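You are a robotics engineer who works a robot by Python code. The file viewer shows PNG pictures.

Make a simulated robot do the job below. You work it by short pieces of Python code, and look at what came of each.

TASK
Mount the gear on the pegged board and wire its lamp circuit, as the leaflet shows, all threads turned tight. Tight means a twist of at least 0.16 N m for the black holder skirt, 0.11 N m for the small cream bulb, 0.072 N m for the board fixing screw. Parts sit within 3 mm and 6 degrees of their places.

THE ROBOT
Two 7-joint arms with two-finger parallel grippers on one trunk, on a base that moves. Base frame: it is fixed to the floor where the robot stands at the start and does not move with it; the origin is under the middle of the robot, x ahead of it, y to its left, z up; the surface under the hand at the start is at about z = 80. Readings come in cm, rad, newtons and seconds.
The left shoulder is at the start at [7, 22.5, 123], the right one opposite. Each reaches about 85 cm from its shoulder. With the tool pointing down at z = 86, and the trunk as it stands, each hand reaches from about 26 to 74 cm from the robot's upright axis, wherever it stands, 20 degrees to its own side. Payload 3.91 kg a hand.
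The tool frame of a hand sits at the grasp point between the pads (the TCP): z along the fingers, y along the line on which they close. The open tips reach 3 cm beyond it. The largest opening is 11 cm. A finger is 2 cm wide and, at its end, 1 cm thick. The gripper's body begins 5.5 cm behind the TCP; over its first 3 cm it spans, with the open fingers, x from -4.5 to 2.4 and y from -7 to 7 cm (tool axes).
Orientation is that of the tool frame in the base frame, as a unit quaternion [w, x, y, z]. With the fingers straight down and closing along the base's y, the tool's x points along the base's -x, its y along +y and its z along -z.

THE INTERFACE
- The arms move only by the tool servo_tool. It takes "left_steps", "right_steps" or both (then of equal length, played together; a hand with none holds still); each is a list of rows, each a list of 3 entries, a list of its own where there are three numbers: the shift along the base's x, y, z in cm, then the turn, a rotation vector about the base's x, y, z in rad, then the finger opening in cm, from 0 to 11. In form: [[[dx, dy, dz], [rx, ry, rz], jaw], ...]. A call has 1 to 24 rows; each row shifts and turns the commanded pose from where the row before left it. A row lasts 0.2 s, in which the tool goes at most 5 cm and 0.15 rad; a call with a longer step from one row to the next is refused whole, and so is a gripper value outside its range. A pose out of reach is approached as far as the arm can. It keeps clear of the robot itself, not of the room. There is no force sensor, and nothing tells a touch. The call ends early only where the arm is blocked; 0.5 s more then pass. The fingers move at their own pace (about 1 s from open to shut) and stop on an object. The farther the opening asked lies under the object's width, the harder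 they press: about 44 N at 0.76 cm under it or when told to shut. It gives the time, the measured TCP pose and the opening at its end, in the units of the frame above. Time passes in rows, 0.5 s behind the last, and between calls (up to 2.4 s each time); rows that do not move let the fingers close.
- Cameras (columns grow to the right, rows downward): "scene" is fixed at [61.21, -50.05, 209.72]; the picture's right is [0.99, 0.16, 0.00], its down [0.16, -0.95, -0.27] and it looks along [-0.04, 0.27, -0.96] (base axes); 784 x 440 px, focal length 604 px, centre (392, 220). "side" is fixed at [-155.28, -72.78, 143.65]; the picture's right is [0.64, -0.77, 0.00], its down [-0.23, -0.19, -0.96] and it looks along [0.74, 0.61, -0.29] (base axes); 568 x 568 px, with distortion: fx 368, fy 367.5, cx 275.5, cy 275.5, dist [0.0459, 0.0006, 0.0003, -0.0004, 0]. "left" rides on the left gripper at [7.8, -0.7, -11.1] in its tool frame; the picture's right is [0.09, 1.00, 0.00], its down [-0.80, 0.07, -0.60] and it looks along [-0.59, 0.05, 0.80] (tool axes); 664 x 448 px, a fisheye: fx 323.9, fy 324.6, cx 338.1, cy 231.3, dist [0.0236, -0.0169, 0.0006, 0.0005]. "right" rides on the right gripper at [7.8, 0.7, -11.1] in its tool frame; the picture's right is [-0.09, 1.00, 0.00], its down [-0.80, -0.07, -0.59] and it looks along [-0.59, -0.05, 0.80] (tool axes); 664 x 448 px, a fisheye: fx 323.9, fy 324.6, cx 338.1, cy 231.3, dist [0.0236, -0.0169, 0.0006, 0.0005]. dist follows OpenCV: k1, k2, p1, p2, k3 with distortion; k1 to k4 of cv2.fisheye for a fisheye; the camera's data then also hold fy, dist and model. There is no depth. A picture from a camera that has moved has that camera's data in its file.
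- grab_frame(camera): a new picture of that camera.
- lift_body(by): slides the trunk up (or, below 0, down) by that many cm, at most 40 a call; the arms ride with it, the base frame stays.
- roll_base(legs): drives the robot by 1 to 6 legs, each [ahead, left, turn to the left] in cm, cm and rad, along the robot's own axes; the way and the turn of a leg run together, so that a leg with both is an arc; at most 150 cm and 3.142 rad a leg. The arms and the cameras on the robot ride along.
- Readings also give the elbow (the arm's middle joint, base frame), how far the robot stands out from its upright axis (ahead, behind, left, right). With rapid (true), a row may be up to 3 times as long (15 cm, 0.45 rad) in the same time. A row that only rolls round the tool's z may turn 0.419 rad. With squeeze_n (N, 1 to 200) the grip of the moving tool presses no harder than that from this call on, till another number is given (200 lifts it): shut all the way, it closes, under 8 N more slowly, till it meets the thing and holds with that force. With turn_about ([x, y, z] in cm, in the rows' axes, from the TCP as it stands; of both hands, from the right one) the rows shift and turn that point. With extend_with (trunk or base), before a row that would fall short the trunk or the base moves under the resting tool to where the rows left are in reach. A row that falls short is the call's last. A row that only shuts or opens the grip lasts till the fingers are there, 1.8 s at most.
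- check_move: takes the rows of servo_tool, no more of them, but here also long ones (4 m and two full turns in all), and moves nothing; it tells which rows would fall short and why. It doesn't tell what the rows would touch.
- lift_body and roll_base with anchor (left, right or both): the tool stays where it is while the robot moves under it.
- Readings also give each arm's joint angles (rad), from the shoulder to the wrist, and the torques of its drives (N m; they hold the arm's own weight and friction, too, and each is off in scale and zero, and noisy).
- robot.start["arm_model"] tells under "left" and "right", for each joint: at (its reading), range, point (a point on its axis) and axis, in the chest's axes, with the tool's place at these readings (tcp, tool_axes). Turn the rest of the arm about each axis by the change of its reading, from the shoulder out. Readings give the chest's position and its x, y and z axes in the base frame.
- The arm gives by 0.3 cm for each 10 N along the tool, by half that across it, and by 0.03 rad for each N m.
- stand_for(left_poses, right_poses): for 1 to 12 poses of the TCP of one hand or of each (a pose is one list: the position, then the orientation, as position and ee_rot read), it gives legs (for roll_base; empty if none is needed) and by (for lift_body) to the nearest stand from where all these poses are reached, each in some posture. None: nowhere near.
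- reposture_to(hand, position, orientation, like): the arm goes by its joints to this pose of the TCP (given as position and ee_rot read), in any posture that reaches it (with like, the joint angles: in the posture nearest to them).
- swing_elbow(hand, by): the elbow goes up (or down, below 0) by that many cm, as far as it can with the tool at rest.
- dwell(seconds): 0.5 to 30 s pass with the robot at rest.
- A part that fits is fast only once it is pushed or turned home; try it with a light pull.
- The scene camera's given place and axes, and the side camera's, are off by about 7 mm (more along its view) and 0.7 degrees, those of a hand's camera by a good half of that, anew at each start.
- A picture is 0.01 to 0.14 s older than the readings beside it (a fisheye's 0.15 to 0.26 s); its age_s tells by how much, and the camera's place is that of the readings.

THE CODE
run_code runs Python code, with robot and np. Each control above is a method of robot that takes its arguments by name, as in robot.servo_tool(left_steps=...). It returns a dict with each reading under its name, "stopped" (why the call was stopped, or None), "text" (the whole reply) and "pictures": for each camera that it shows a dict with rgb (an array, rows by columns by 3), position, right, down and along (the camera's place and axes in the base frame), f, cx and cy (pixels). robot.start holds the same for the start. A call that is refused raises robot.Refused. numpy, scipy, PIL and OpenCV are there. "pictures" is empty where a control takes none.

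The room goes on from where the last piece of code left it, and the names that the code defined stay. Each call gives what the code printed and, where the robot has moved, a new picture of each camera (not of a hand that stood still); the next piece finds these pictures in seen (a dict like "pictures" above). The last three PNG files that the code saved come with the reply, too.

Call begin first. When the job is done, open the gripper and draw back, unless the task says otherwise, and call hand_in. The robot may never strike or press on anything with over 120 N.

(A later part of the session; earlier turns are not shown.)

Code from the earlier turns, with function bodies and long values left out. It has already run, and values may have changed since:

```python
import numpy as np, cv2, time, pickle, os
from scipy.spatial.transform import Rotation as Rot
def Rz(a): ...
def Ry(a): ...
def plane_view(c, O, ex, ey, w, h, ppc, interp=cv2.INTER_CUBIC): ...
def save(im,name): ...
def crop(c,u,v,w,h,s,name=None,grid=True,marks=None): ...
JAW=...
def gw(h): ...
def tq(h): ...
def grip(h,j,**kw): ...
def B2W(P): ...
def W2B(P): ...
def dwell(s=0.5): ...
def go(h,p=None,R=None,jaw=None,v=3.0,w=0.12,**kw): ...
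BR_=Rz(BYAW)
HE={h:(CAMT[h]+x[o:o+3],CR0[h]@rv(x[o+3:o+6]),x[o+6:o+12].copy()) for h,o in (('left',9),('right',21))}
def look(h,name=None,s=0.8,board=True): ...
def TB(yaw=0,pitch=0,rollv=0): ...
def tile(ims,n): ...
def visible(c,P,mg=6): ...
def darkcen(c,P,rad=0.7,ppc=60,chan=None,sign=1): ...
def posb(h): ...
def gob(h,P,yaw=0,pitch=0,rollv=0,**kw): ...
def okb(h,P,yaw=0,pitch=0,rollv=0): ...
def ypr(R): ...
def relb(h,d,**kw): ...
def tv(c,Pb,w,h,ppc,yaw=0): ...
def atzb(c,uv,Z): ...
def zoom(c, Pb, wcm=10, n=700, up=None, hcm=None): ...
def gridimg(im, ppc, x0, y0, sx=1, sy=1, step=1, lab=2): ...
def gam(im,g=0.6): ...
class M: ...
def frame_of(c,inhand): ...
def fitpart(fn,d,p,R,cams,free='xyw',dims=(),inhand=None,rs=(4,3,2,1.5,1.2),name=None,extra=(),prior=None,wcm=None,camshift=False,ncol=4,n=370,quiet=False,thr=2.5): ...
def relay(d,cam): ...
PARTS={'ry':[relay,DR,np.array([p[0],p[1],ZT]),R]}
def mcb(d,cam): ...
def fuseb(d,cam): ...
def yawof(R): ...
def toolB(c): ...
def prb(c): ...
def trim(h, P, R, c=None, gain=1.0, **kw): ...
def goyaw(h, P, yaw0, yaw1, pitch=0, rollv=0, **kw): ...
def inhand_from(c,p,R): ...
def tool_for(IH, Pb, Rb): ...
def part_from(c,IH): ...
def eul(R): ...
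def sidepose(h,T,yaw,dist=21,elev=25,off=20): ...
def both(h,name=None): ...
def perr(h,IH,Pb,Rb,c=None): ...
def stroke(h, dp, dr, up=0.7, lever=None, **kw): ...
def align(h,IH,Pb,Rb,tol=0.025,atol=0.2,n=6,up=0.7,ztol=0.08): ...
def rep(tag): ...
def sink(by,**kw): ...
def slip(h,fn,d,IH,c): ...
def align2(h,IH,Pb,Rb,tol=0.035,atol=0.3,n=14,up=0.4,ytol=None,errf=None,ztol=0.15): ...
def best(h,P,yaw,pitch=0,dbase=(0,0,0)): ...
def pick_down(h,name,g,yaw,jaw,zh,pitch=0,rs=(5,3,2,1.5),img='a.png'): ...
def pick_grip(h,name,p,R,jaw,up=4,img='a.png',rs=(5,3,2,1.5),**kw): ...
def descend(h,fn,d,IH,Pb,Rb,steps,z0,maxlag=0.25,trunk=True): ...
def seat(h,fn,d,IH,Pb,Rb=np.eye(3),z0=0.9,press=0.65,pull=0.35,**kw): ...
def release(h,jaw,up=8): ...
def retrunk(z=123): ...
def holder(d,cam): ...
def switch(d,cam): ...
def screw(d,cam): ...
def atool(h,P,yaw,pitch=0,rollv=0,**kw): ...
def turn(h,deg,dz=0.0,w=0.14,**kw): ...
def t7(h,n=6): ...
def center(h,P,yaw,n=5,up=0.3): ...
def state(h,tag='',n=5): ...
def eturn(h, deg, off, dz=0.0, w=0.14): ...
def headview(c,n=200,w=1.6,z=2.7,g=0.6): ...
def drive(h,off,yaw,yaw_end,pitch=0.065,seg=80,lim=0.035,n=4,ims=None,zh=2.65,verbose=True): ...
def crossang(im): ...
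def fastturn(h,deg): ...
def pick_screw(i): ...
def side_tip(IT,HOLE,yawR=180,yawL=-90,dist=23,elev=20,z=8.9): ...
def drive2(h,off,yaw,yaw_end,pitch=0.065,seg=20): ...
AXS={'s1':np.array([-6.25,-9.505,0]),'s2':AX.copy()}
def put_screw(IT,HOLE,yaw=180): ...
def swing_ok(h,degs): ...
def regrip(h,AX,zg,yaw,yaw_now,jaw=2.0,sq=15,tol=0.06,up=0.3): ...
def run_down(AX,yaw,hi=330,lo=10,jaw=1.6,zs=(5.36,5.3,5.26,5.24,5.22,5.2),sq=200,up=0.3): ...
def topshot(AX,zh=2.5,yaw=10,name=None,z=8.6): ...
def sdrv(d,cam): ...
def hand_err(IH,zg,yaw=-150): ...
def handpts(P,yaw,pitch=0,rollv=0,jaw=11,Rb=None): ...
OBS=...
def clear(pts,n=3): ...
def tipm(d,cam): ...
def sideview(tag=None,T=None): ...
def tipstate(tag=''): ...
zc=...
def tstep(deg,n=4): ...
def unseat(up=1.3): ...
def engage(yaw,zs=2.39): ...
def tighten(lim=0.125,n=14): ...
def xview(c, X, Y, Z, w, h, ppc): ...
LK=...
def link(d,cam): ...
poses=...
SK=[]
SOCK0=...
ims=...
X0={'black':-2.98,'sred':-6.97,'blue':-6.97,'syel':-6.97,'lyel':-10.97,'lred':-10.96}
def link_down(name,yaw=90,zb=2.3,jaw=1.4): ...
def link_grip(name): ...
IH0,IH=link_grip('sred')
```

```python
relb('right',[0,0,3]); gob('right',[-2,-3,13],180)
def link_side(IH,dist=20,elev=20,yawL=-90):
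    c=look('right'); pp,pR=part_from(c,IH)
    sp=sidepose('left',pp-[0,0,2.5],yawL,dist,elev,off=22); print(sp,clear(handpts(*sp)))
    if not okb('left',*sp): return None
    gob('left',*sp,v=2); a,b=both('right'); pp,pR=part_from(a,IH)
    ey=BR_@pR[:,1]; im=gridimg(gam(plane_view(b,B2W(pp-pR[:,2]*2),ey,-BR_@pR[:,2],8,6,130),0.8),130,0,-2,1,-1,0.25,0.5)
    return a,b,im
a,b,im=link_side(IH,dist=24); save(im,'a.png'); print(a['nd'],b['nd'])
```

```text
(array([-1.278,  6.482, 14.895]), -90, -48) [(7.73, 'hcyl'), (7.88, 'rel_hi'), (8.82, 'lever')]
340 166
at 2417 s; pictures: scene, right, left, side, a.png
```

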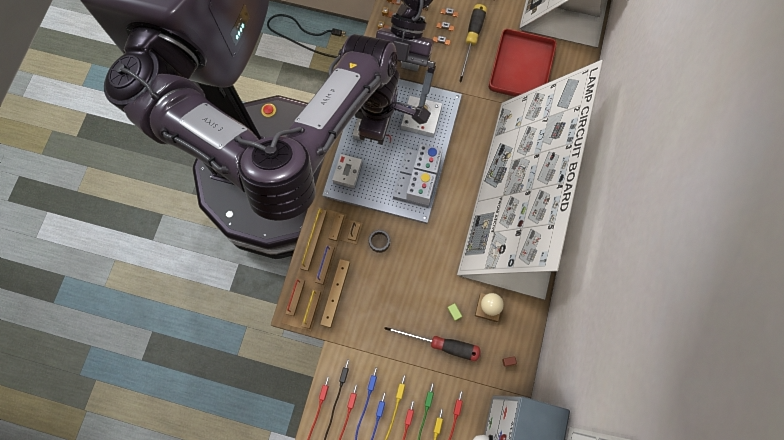

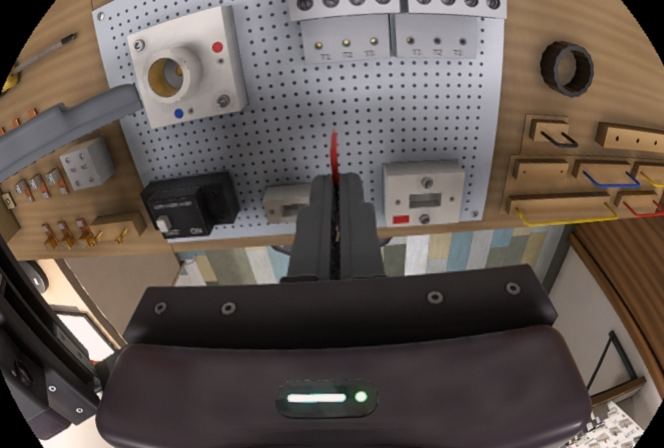

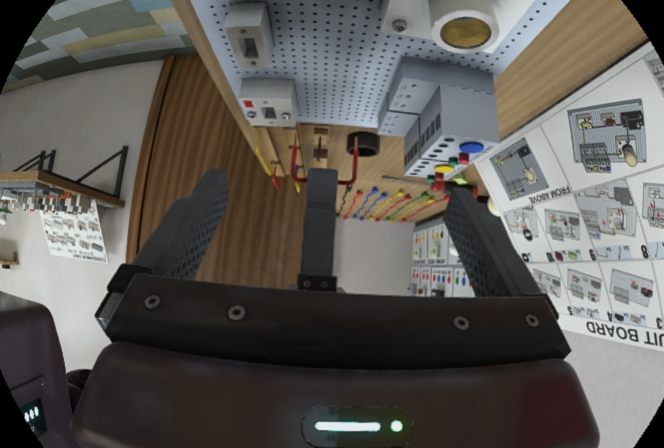

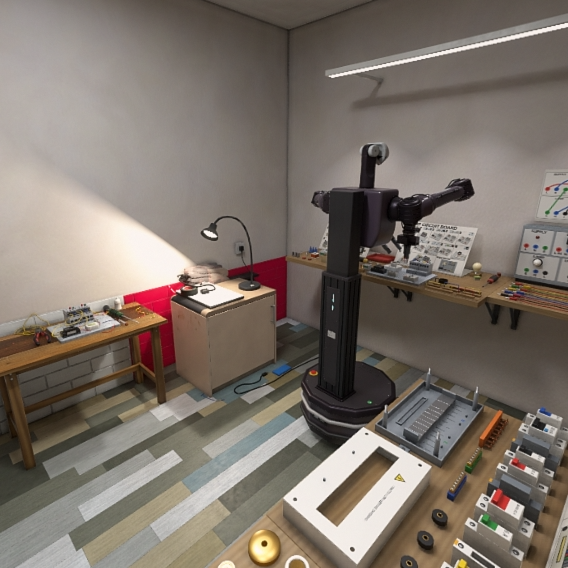

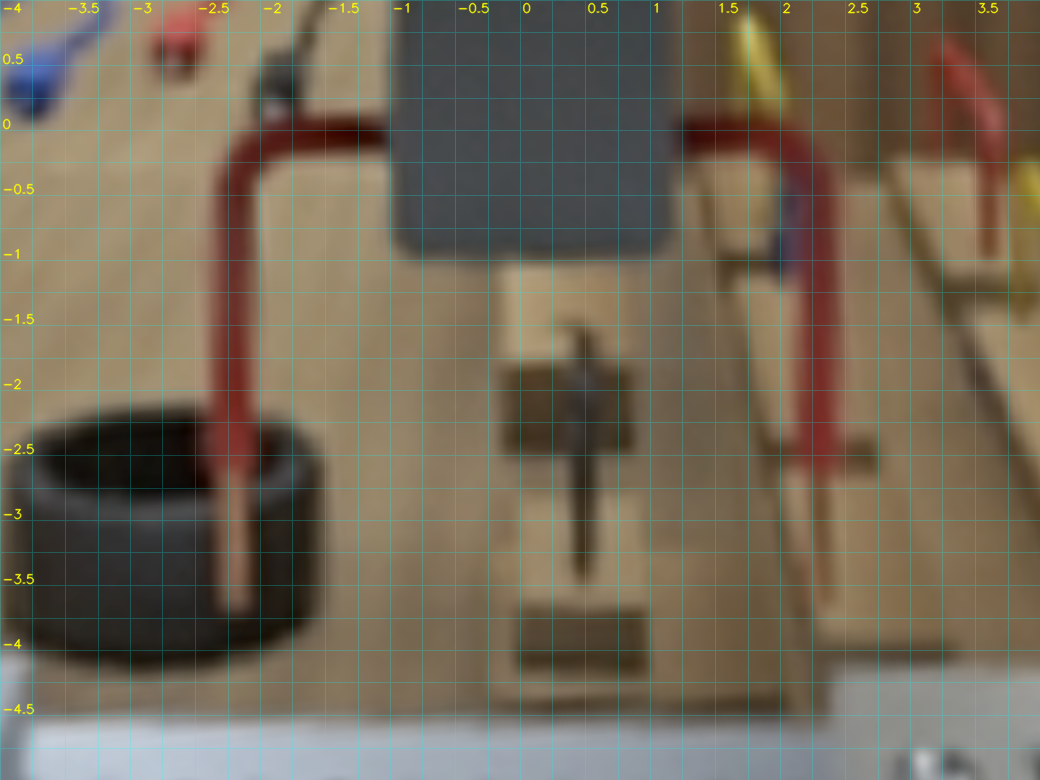

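```python
fn,d,_,_=PARTS['sred']; d=dict(d,h=2.55)
_,ip,iR=fitpart(fn,d,IH[0],IH[1],[a,b],free='xyzuvw',inhand='right',rs=(3,2,1.5,1.2),name='a.png',n=400,prior=[.1,.03,.1,2,.5,.3]); print(np.degrees(Rot.from_matrix(iR@IH0[1].T).as_rotvec()))
ITL=(ip+iR@[0,0,-3.7],iR); print(ITL[0])
gob('left',[-4,30,18],-90,-40,v=2.5)
TG=np.array([-8.015,5.35,0]); RT=Rz(0.1)
gob('right',[TG[0],TG[1],13],90); 
tp,tR=tool_for(ITL,TG+[0,0,3.2],RT); print(tp,ypr(tR)); go('right',B2W(tp),tR,v=1.5)
z,c=align2('right',ITL,TG+[0,0,2.5],RT,tol=0.035,n=25,atol=0.6,ytol=0.4)
save(gam(zoom(c,[TG[0],3.1,2.6],3,400),0.8),'b.png')
```

```text
fit p [-0.001  0.019  2.308] zxy  {} sd [0.009 0.009 0.012 0.301 0.252 0.208] 28/28:0.14 51/52:0.25
[0.137 0.131 0.012]
[0.001 0.016 6.008]
[-7.994  5.347  9.208] [89.887 -0.04   0.046]
align [0.14 0.22 0.07 0.08 0.05 0.1  0.11 0.18 0.09 0.02] err [-0.01   0.017 -0.045] [ 0.248  0.13  -0.088] dots 303
at 2445 s; pictures: scene, right, left, side, a.png, b.png
```

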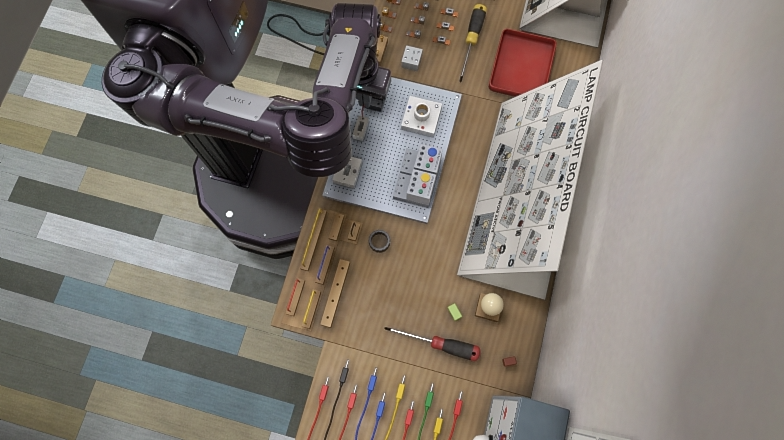

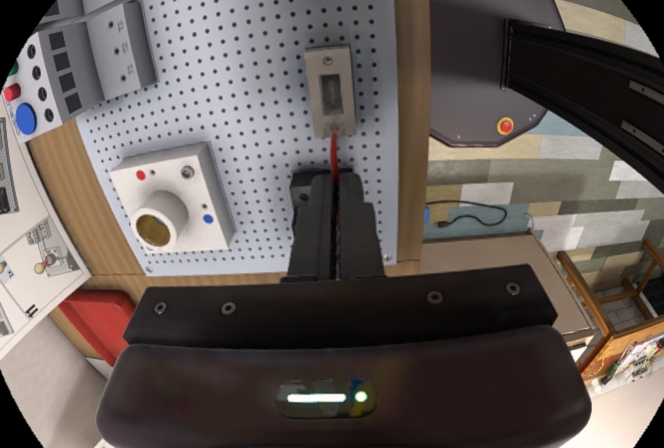

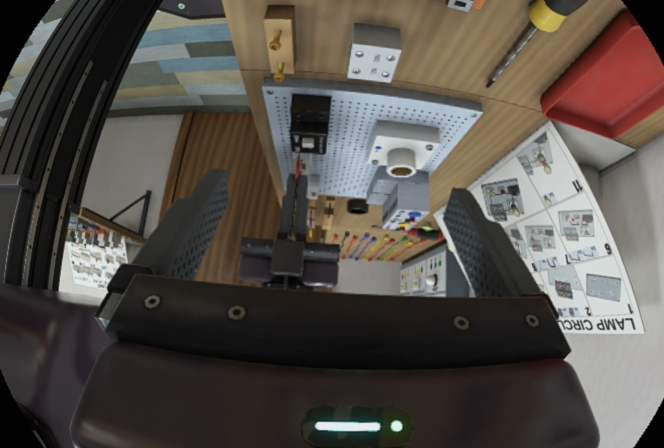

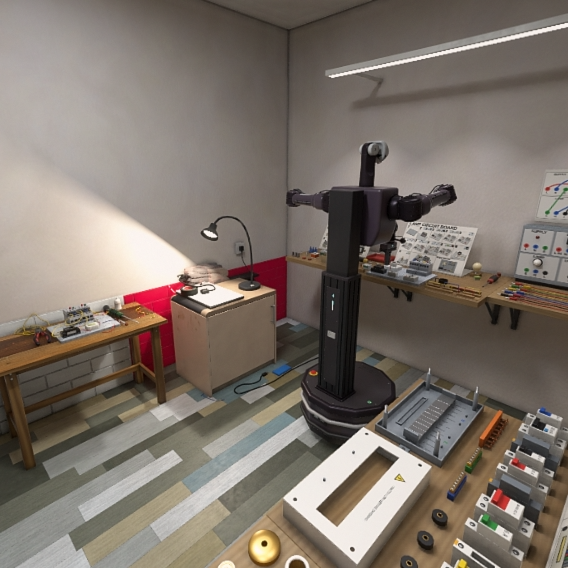

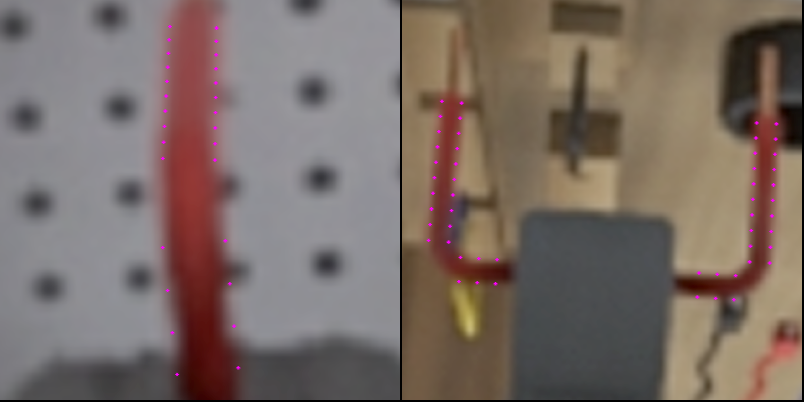

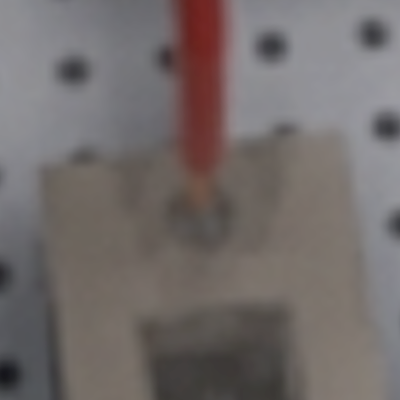

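```python
def ldesc(ITL,TG,steps,z,maxlag=0.15,ims=None,near=None):
    for s in steps:
        sink(-s); z-=s; c=look('right',s=0.5); p1,pR=part_from(c,ITL)
        print('cmd z %.2f'%z,'tip',np.round(p1-TG,2),'gw',gw('right'),'tq',np.round(tq('right')[:6],1))
        if ims is not None: ims.append(gam(crop(c,335,150,70,70,3,grid=False),0.8))
        if p1[2]-z>maxlag: print('lagging'); break
    return z,c
ims=[]
z,c=ldesc(ITL,TG,[z-2.2,0.25,0.25,0.25,0.2,0.2,0.15,0.15],z,ims=ims)
save(tile(ims,6),'a.png')
```

```text
cmd z 2.20 tip [ 0.05 -0.02  2.16] gw 0.22 tq [13.1  2.8  6.  -0.5 -0.1  0. ]
cmd z 1.95 tip [-0.03 -0.06  1.89] gw 0.22 tq [13.7  3.2  6.1 -0.4 -0.1  0.1]
cmd z 1.70 tip [ 0.01 -0.05  1.66] gw 0.22 tq [13.5  2.8  6.1 -0.4 -0.   0. ]
cmd z 1.45 tip [ 0.03 -0.05  1.38] gw 0.22 tq [13.1  2.9  6.1 -0.4  0.   0. ]
cmd z 1.25 tip [0.03 0.01 1.21] gw 0.22 tq [13.5  3.5  6.3 -0.5 -0.   0. ]
cmd z 1.05 tip [-0.02  0.01  1.08] gw 0.22 tq [13.1  4.   5.  -0.4 -0.5 -0.1]
cmd z 0.90 tip [-0.02  0.01  1.08] gw 0.22 tq [12.2  3.2  3.8 -0.9 -0.3 -0.2]
lagging
at 2453 s; pictures: scene, right, left, side, a.png
```

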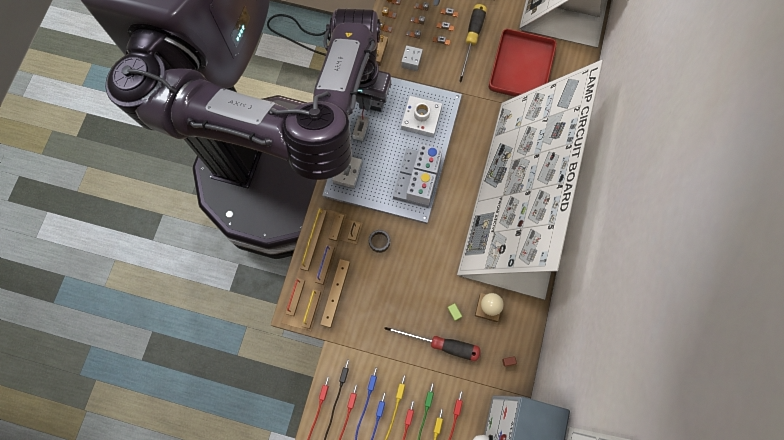

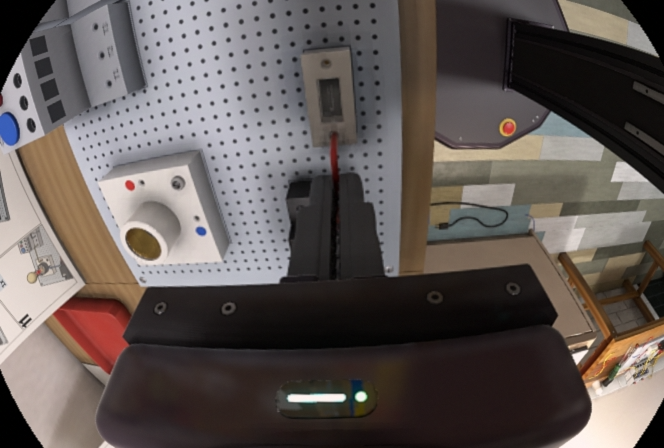

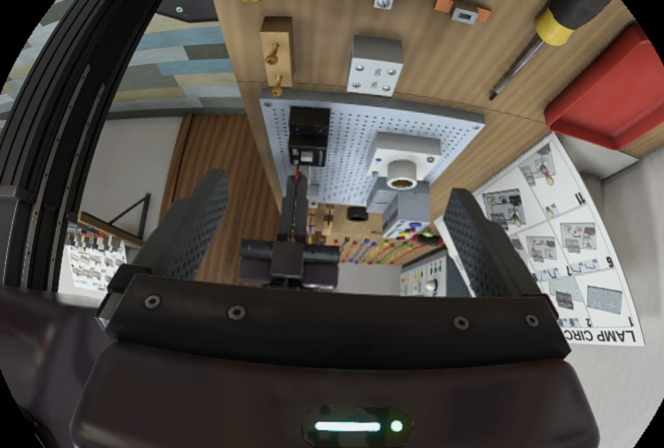

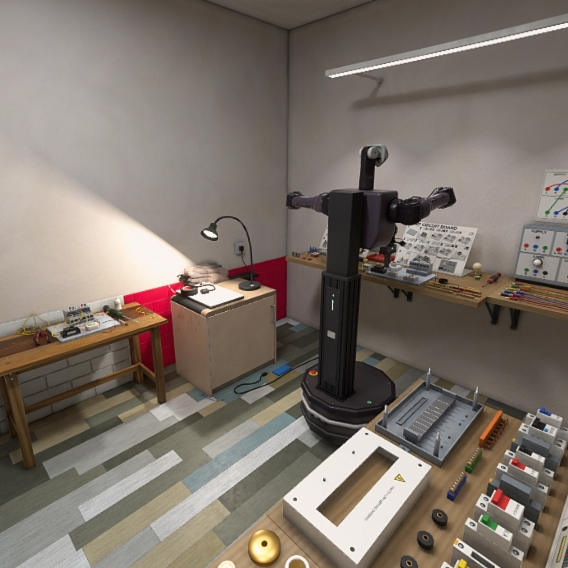

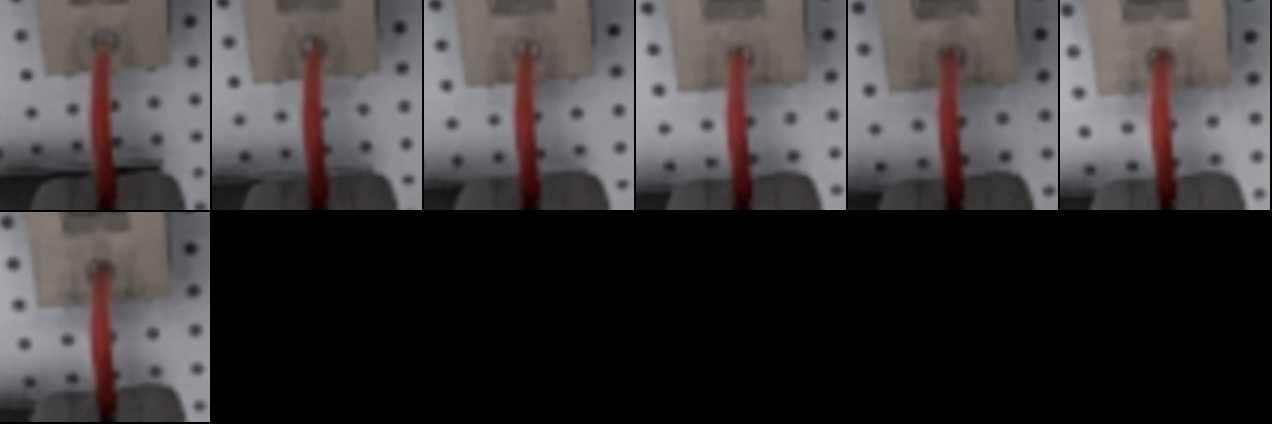

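```python
z,c=ldesc(ITL,TG,[0.2,0.2,-0.55,-0.3,0.3],z,maxlag=9)
_,ip2,iR2=fitpart(link,d,ip,iR,[c],free='yz',inhand='right',rs=(3,2,1.5),prior=[.1,.1,.2,1,1,1]); print(ip)
```

```text
cmd z 0.70 tip [-0.02  0.01  1.08] gw 0.22 tq [10.8  2.9  3.1 -1.1 -0.1 -0.4]
cmd z 0.50 tip [-0.01  0.01  1.08] gw 0.22 tq [ 9.5  2.4  2.2 -1.4  0.2 -0.5]
cmd z 1.05 tip [-0.02  0.01  1.08] gw 0.22 tq [13.4  3.6  5.3 -0.9 -0.4 -0.2]
cmd z 1.35 tip [ 0.02 -0.05  1.32] gw 0.22 tq [13.8  3.   6.1 -0.3  0.   0. ]
cmd z 1.05 tip [-0.01 -0.03  1.03] gw 0.22 tq [13.1  3.3  5.9 -0.4 -0.2  0.1]
fit p [-0.001  0.02   2.354] zxy  {} sd [0.    0.007 0.125 0.    0.    0.   ] 27/28:0.27
[-0.001  0.019  2.308]
at 2460 s; pictures: scene, side
```

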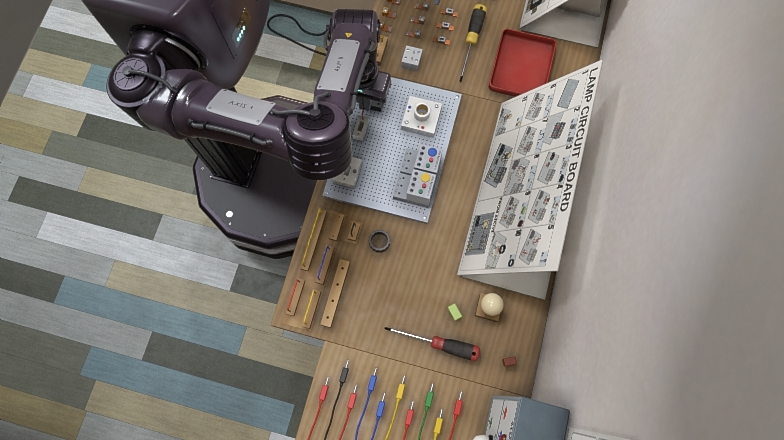

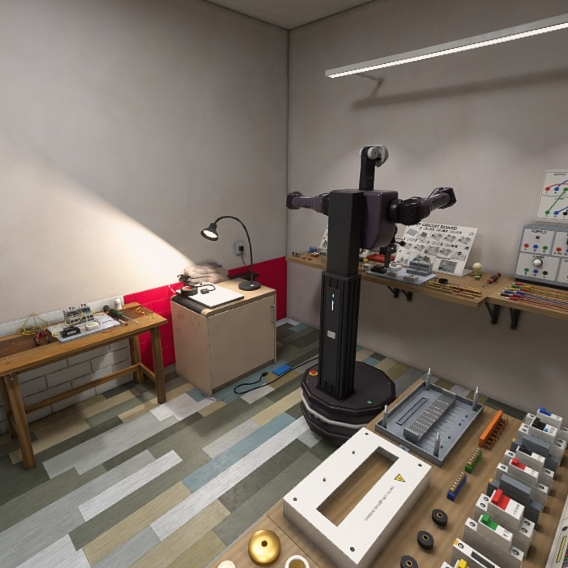

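```python
ims=[]
z,c=ldesc(ITL,TG,[0.1,0.12,0.12,0.12,0.12,0.15,0.15],z,ims=ims,maxlag=0.2)
save(tile(ims,6),'a.png')
```

```text
cmd z 0.95 tip [-0.01 -0.04  1.03] gw 0.22 tq [12.4  3.1  4.9 -0.7 -0.2 -0. ]
cmd z 0.83 tip [ 0.   -0.03  1.02] gw 0.22 tq [11.8  3.   4.3 -0.4 -0.1 -0.1]
cmd z 0.71 tip [ 0.04 -0.03  1.02] gw 0.22 tq [11.3  2.8  3.7 -0.5  0.  -0. ]
lagging
at 2463 s; pictures: scene, side, a.png
```

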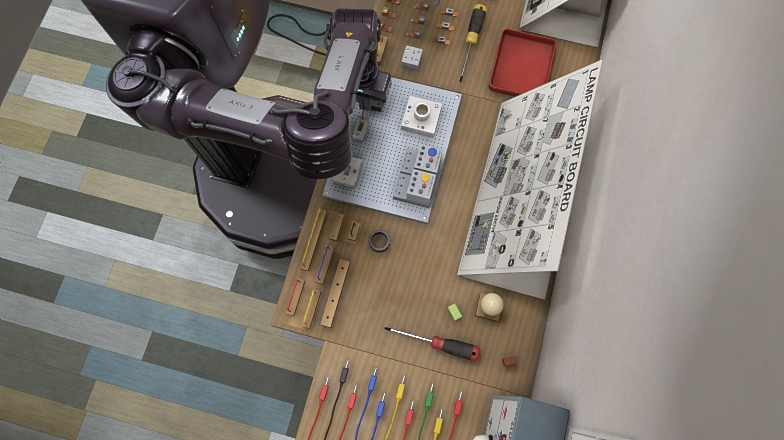

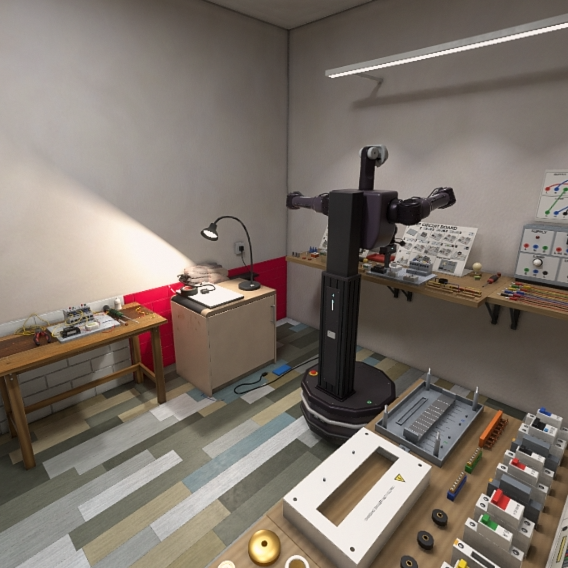

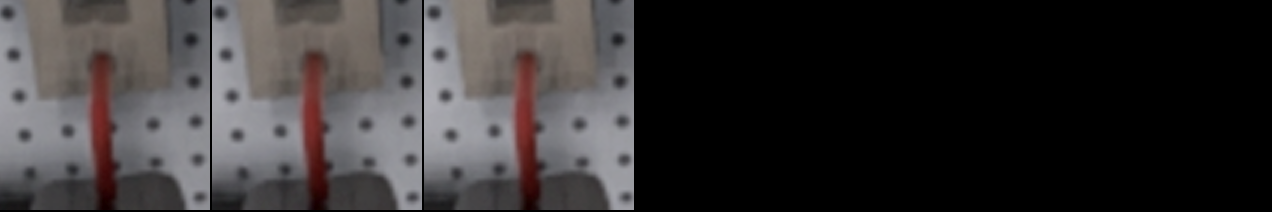

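```python
z,c=ldesc(ITL,TG,[0.15,0.15],z,maxlag=9); dwell(1.0)
z,c=ldesc(ITL,TG,[-0.6,-0.15,-0.15,0.3],z,maxlag=9)
```

```text
cmd z 0.56 tip [ 0.05 -0.03  1.01] gw 0.22 tq [10.2  2.6  3.2 -0.1  0.1  0.1]
cmd z 0.41 tip [ 0.05 -0.    0.99] gw 0.22 tq [ 8.8  2.7  2.2 -0.1  0.2  0. ]
cmd z 1.01 tip [ 0.01 -0.03  1.  ] gw 0.22 tq [12.6  2.9  5.7 -0.  -0.2  0.3]
cmd z 1.16 tip [ 0.   -0.04  1.16] gw 0.22 tq [13.6  3.6  5.9 -0.6 -0.3 -0. ]
cmd z 1.31 tip [0.02 0.01 1.3 ] gw 0.22 tq [13.6  3.   6.3 -0.7  0.   0. ]
cmd z 1.01 tip [-0.02 -0.03  1.01] gw 0.22 tq [13.3  3.6  5.7 -0.4 -0.2 -0. ]
at 2471 s; pictures: scene, side
```

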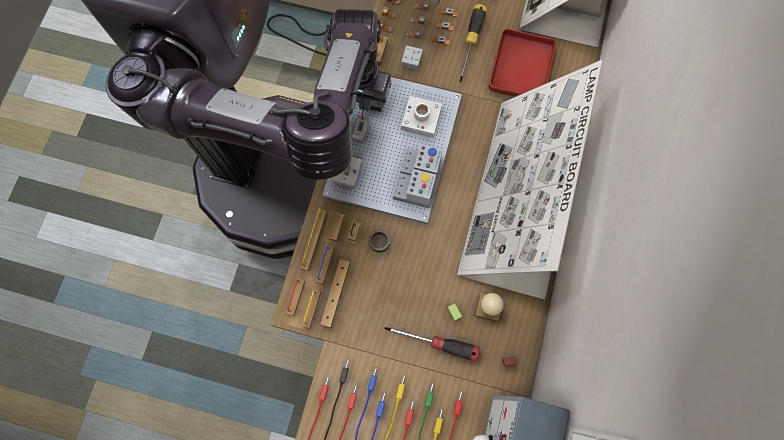

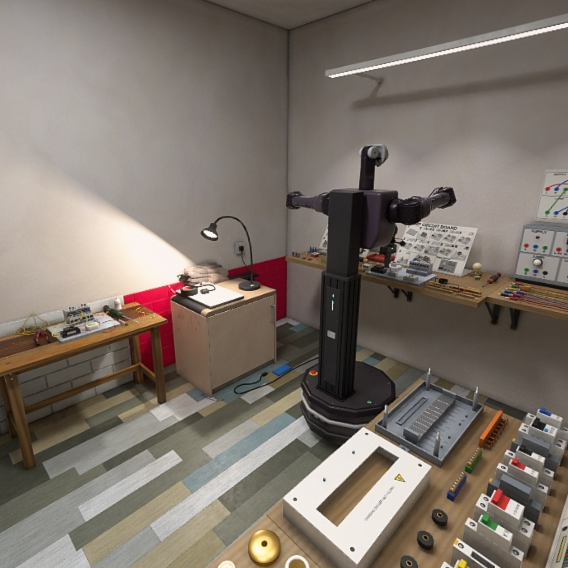

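```python
grip('right',1.6); relb('right',[0,0,3],v=1); retrunk(); grip('right',5)
# camera straight over the empty fuse-base socket, then a little to each side
SV=[]; ims=[]
S=np.array([-8.0,-0.7,2.12])
for dy in (0,1.2,2.4,-1.2,-2.4):
    Rb=BR_.T@TB(90,0); cam=S+[0,dy,17.2]; P=cam-Rb@HE['right'][0]
    gob('right',P,90,0,v=1.5); c=look('right'); SV.append(c); print(W2B(c['position'])-S,c['nd'])
    ims.append(gridimg(gam(tv(c,S,1.2,1.2,200),0.6),200,0,0,-1,-1,0.1,0.2))
save(tile(ims,5),'a.png')
```

```text
chest [11.06, 11.44, 122.65] None
[-0.046  0.124 17.234] 235
[ 0.097  1.173 17.079] 222
[ 0.025  2.286 17.146] 210
[-0.002 -1.038 17.102] 256
[-0.037 -2.463 17.233] 266
at 2483 s; pictures: scene, right, left, side, a.png
```

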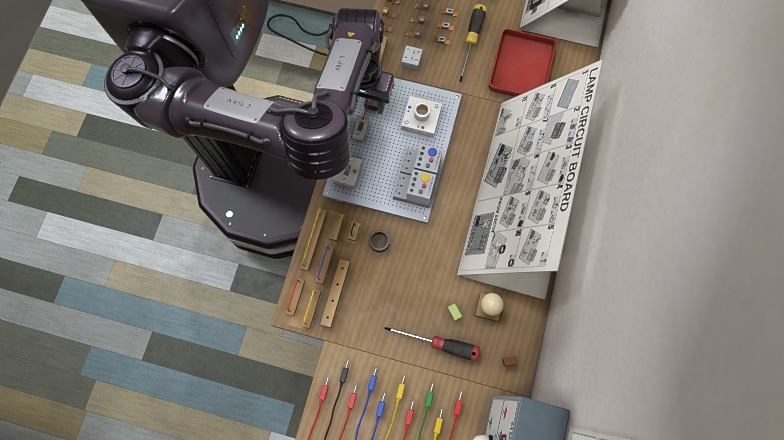

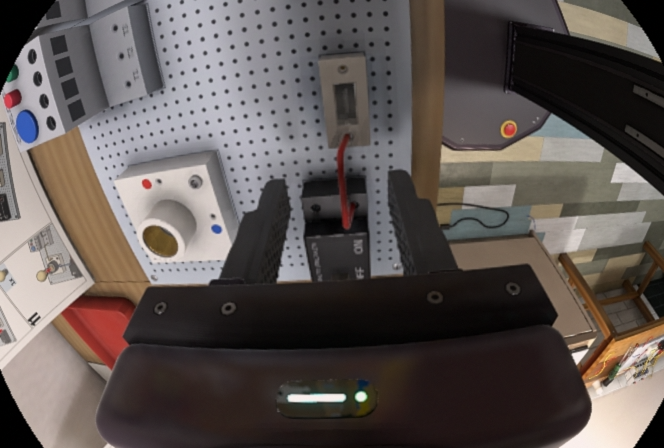

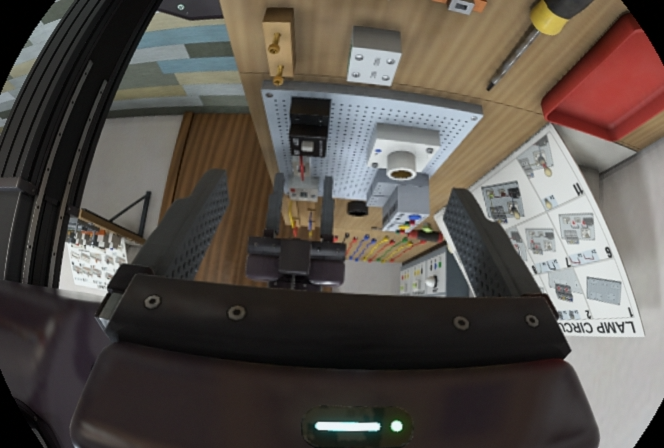

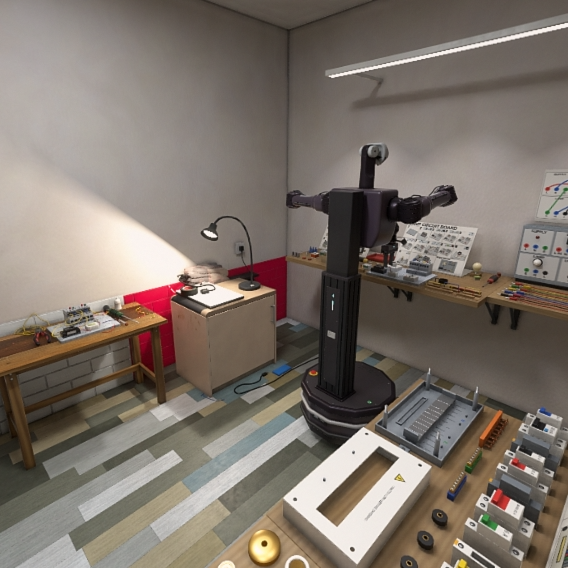

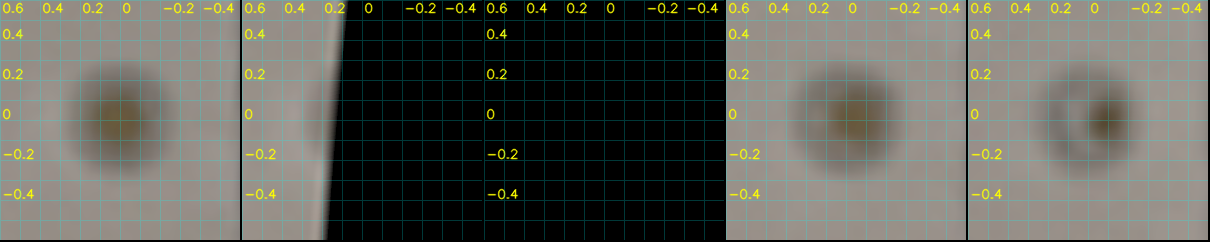

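```python
fn,d,_,_=PARTS['sred']; d=dict(d,h=2.4)
cl=look('left')
_,p,R=fitpart(link,d,[-8.015,5.35,4.7],np.eye(3),SV+[cl],free='xyzuvw',rs=(3,2,1.5),name='a.png',n=220,ncol=6)
gob('right',[p[0],p[1],9.5],90,jaw=1.4); z,c=atool('right',[-8.015,5.35,7.0],90,tol=0.04,n=12)
grip('right',0.0,squeeze_n=200)
def pair():
    a,b=both('right'); return toolB(a)[0],toolB(b)[0],b['nd']
r0,l0,_=pair()
def probe(steps):
    for s in steps:
        sink(s); r1,l1,nd=pair(); print('trunk %.2f'%(l1[2]-l0[2]),'right',np.round(r1-r0,2),'force %.1f'%((l1[2]-l0[2]-r1[2]+r0[2])/0.03),'tq',np.round(tq('right')[:6],1),gw('right'),nd)
probe([-0.3,-0.3,-0.2,-0.15,0.5,0.4,0.1,0.1,0.1,0.1,-0.35])
```

```text
fit p [-7.874  4.454  4.536] zxy [0.028 1.274 3.355] {} sd [0.004 0.019 0.089 1.435 0.645 0.135] 43/72:0.78 44/72:0.51 41/72:0.53 44/72:0.69 50/72:0.47 61/72:0.67
align [0.99 0.3  0.09 0.17 0.06 0.03] err [-0.026 -0.006 -0.034] [-0.028 -0.169 -0.   ] dots 270
trunk -0.35 right [ 0.   -0.01 -0.  ] force -11.4 tq [12.2  4.   3.4 -1.  -0.9 -0.2] 0.21 12
trunk -0.51 right [ 0.   -0.   -0.01] force -16.6 tq [10.   3.2  1.7 -0.9 -0.6 -0.3] 0.21 0
trunk -0.82 right [ 0.    0.   -0.01] force -27.0 tq [ 8.7  3.1  0.8 -1.1 -0.4 -0.4] 0.21 0
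trunk -0.95 right [-0.01  0.   -0.02] force -31.1 tq [ 7.1  2.7 -0.6 -0.3 -0.4 -0.1] 0.21 0
trunk -0.41 right [-0.01  0.   -0.02] force -13.0 tq [10.3  2.9  2.2 -0.3 -0.8  0. ] 0.21 0
trunk -0.04 right [-0.    0.   -0.01] force -1.0 tq [13.2  3.9  4.1  0.2 -1.3  0.3] 0.21 0
trunk 0.07 right [ 0.    0.01 -0.01] force 2.8 tq [14.1  4.4  4.9 -0.6 -1.3  0. ] 0.21 0
trunk 0.08 right [-0.    0.   -0.01] force 3.1 tq [14.5  4.   5.3  0.2 -1.4  0.4] 0.21 0
trunk 0.27 right [ 0.04 -0.08  0.2 ] force 2.1 tq [14.2  3.   5.6 -0.6 -0.7  0.1] 0.21 0
trunk 0.33 right [-0.01 -0.08  0.35] force -0.6 tq [13.6  3.5  5.5 -0.2 -0.6  0.2] 0.21 0
trunk 0.01 right [ 0.02 -0.08  0.03] force -0.6 tq [13.5  2.6  5.4 -0.2 -0.4  0.1] 0.21 0
at 2514 s; pictures: scene, right, side, a.png
```

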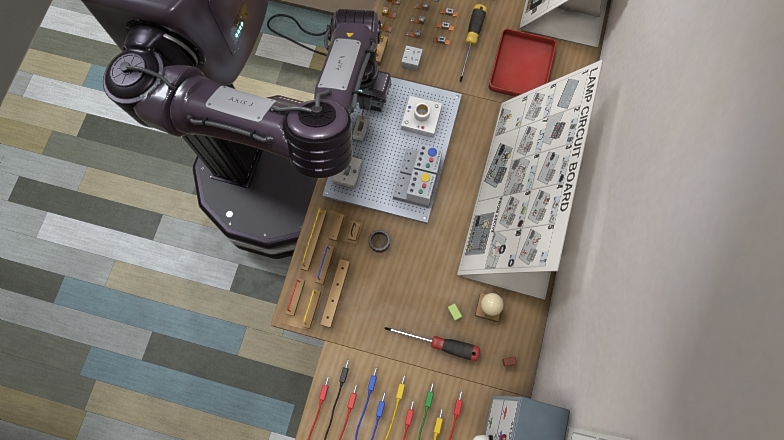

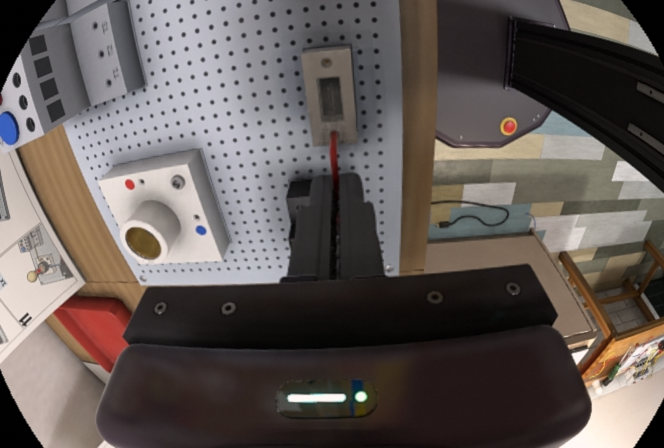

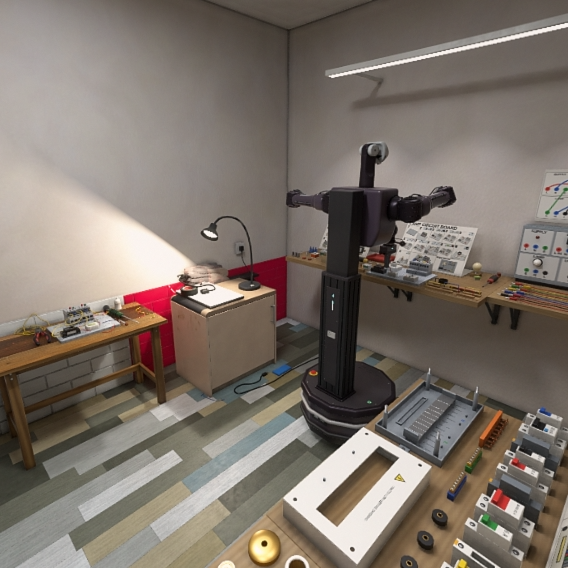

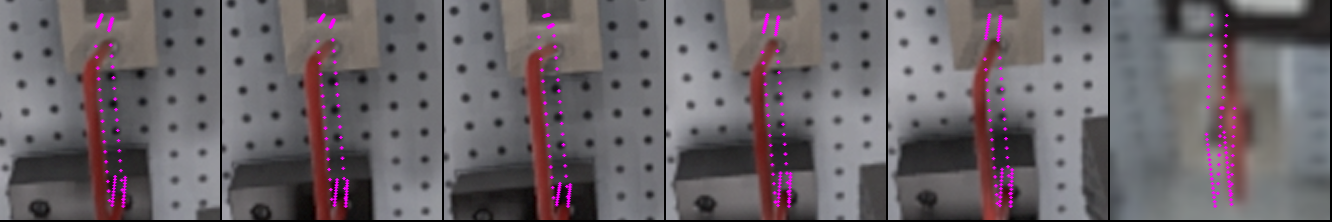

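```python
c=look('right'); print(toolB(c)[0])
_,ip,iR=fitpart(link,dict(d,h=2.4),[0,0.02,2.33],IH0[1],[c],free='yu',inhand='right',rs=(4,3,2,1.5),name='a.png',n=300); print(np.degrees(Rot.from_matrix(iR@IH0[1].T).as_rotvec()))
def probe2(steps):
    global zc
    for s in steps:
        sink(s); zc+=s; c=look('right',s=0.5); print('cmd %.2f'%zc,'tool',np.round(toolB(c)[0],2),'tq',np.round(tq('right')[:6],1),gw('right'))
zc=toolB(c)[0][2]
probe2([0.7,-0.3,-0.15,-0.1,-0.08,-0.08,-0.1,-0.15,-0.2,0.3,0.15])
```

```text
[-8.013  5.408  7.043]
fit p [0.    0.014 2.33 ] zxy  {} sd [0.    0.009 0.    0.419 0.    0.   ] 28/28:0.21
[0.755 0.    0.   ]
cmd 7.74 tool [-8.03  5.4   7.7 ] tq [13.7  3.5  5.7 -0.2 -0.5  0.2] 0.21
cmd 7.44 tool [-8.01  5.4   7.45] tq [13.6  3.   5.5 -0.4 -0.5  0.1] 0.21
cmd 7.29 tool [-8.03  5.41  7.28] tq [13.4  2.7  5.4 -0.4 -0.4  0.1] 0.21
cmd 7.19 tool [-8.01  5.41  7.13] tq [13.5  3.3  5.4 -0.2 -0.4  0.1] 0.21
cmd 7.11 tool [-8.01  5.41  7.12] tq [13.4  3.3  5.8 -0.3 -0.4  0.1] 0.21
cmd 7.03 tool [-8.03  5.49  7.01] tq [13.4  3.6  5.  -0.1 -0.8  0.1] 0.21
cmd 6.93 tool [-8.03  5.49  7.01] tq [12.8  3.5  4.2 -0.6 -0.8 -0.1] 0.21
cmd 6.78 tool [-8.03  5.49  7.01] tq [12.2  3.4  3.6 -0.5 -0.7 -0.1] 0.21
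cmd 6.58 tool [-8.03  5.49  7.  ] tq [10.7  3.   2.4 -0.7 -0.5 -0.2] 0.21
cmd 6.88 tool [-8.04  5.49  7.01] tq [12.1  3.4  4.1  0.  -0.8  0.2] 0.21
cmd 7.03 tool [-8.03  5.49  7.01] tq [13.3  3.6  4.4 -0.6 -0.9  0. ] 0.21
at 2527 s; pictures: scene, side, a.png
```

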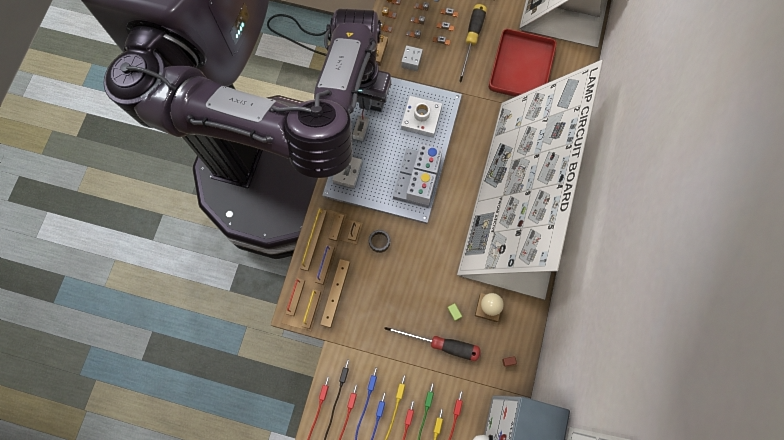

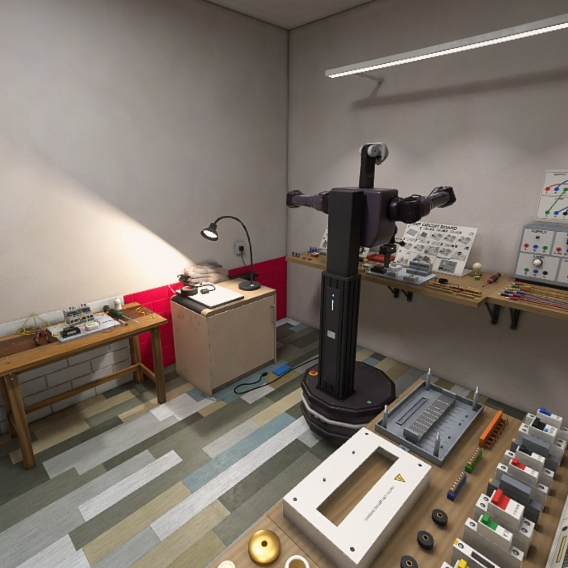

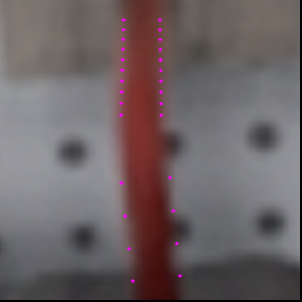

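```python
grip('right',1.6); relb('right',[0,0,3],v=1); retrunk(); grip('right',5)
def check_link(name,P,R,views,hh=2.4):
    fn,d,_,_=PARTS[name]; cs=[]
    for V,yw in views:
        cl=clear(handpts(V,yw,jaw=JAW['right']))
        if cl[0][0]>1.2 and okb('right',V,yw): gob('right',V,yw,v=2); cs.append(look('right'))
    _,p,R1=fitpart(link,dict(d,h=hh),P,R,cs,free='xyzuvw',rs=(4,3,2,1.5),name='a.png',n=330,ncol=4); return p,R1
p,R=check_link('sred',[-8.015,5.35,4.78],np.eye(3),[([-8,7,11.5],90),([-8,4,11.5],170),([-5,4,11.5],15)])
```

```text
fit p [-8.028  5.363  4.776] zxy [-0.049 -0.365  0.521] {} sd [0.004 0.012 0.015 0.464 0.292 0.128] 69/72:0.25 70/71:0.45 71/72:0.21
at 2541 s; pictures: scene, right, side, a.png
```

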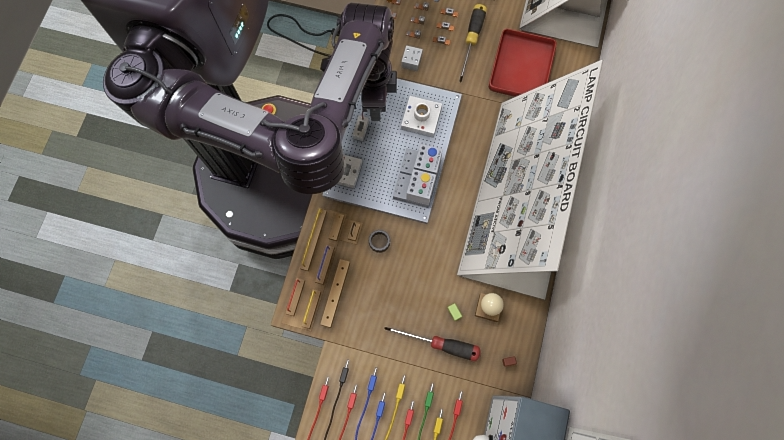

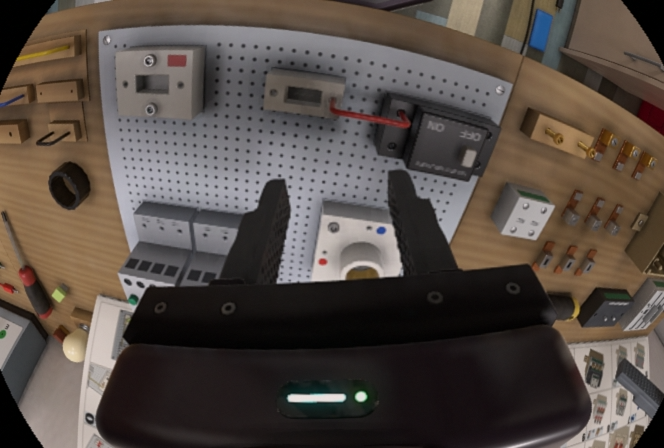

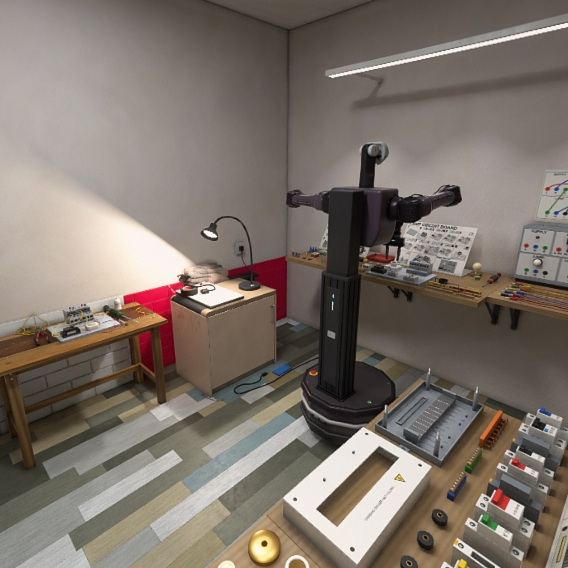

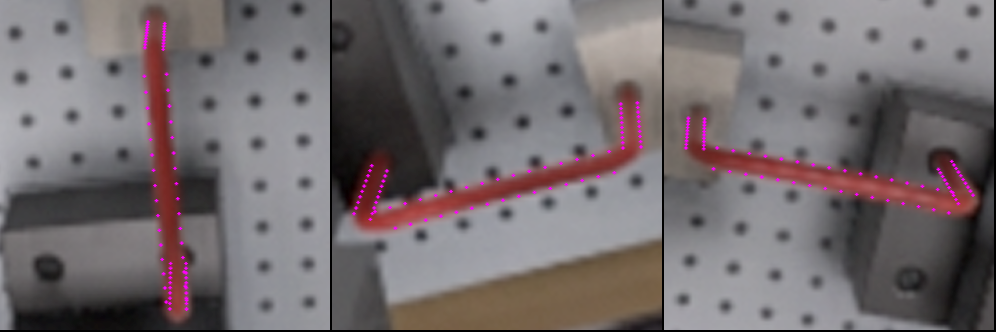

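```python
OBS['sred']=(-8.2,-7.85,2.9,7.8,4.95); DONE={'sred':(p,R)}
def link_pick(name):
    gob('right',[-4,-16,14],90)
    link_down(name); IH0,IH=link_grip(name)
    relb('right',[0,0,4]); gob('right',[-3,-16,14],135); gob('right',[-2,-3,14],180)
    fn,d,_,_=PARTS[name]; a,b,im=link_side(IH,dist=24)
    _,ip,iR=fitpart(fn,dict(d,h=2.55),IH[0],IH[1],[a,b],free='xyzuvw',inhand='right',rs=(3,2,1.5,1.2),name='a.png',n=400,prior=[.1,.03,.1,2,.5,.3]); print(np.degrees(Rot.from_matrix(iR@IH0[1].T).as_rotvec()),a['nd'],b['nd'])
    pp,pR=part_from(a,(ip,iR)); w=d['L']+2; s=min(130,1200/w)
    save(gridimg(gam(plane_view(b,B2W(pp-pR[:,2]*2),BR_@pR[:,1],-BR_@pR[:,2],w,5,s),0.8),s,0,-2,1,-1,0.25,1),'b.png')
    gob('left',[-4,30,18],-90,-40,v=2.5)
    return (ip+iR@[0,0,-3.7],iR)
ITL=link_pick('lred'); print(ITL[0])
```

```text
align [0.14 0.03] err [-0.02  -0.017 -0.037] [-0.127 -0.035  0.056] dots 0
fit p [-10.98  -38.993   2.533] zxy [-0.001  0.    -1.299] {} sd [0.004 0.    0.    0.    0.    0.   ] 72/72:0.27
rack [-11.024 -38.993   2.533]
right tool [-11.004 -38.866   4.712] ypr [89.958  0.406 -0.037] gw 0.2 dots 0
chest [10.99, 11.17, 123.23] None
fit p [0.11  0.021 2.223] zxy  {} sd [0.    0.007 0.    0.288 0.    0.   ] 30/30:0.14
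in hand [0.11  0.001 2.223] -> [0.11  0.021 2.223] [ 1.241 -0.    -0.   ] gw 0.2
SHORT right 5.11 17.8 [-1.159  2.56   1.054  2.093 -1.157  0.154  0.185]
(array([-1.721,  1.203, 15.999]), -90, -48) [(6.11, 'rel_hi'), (8.97, 'sred'), (10.68, 'hcyl')]
fit p [0.102 0.019 2.314] zxy  {} sd [0.009 0.01  0.011 0.353 0.219 0.187] 30/30:0.32 57/58:0.18
[ 0.437  0.018 -0.073] 365 131
[ 0.077 -0.006  6.014]
at 2573 s; pictures: scene, right, left, side, a.png, b.png
```

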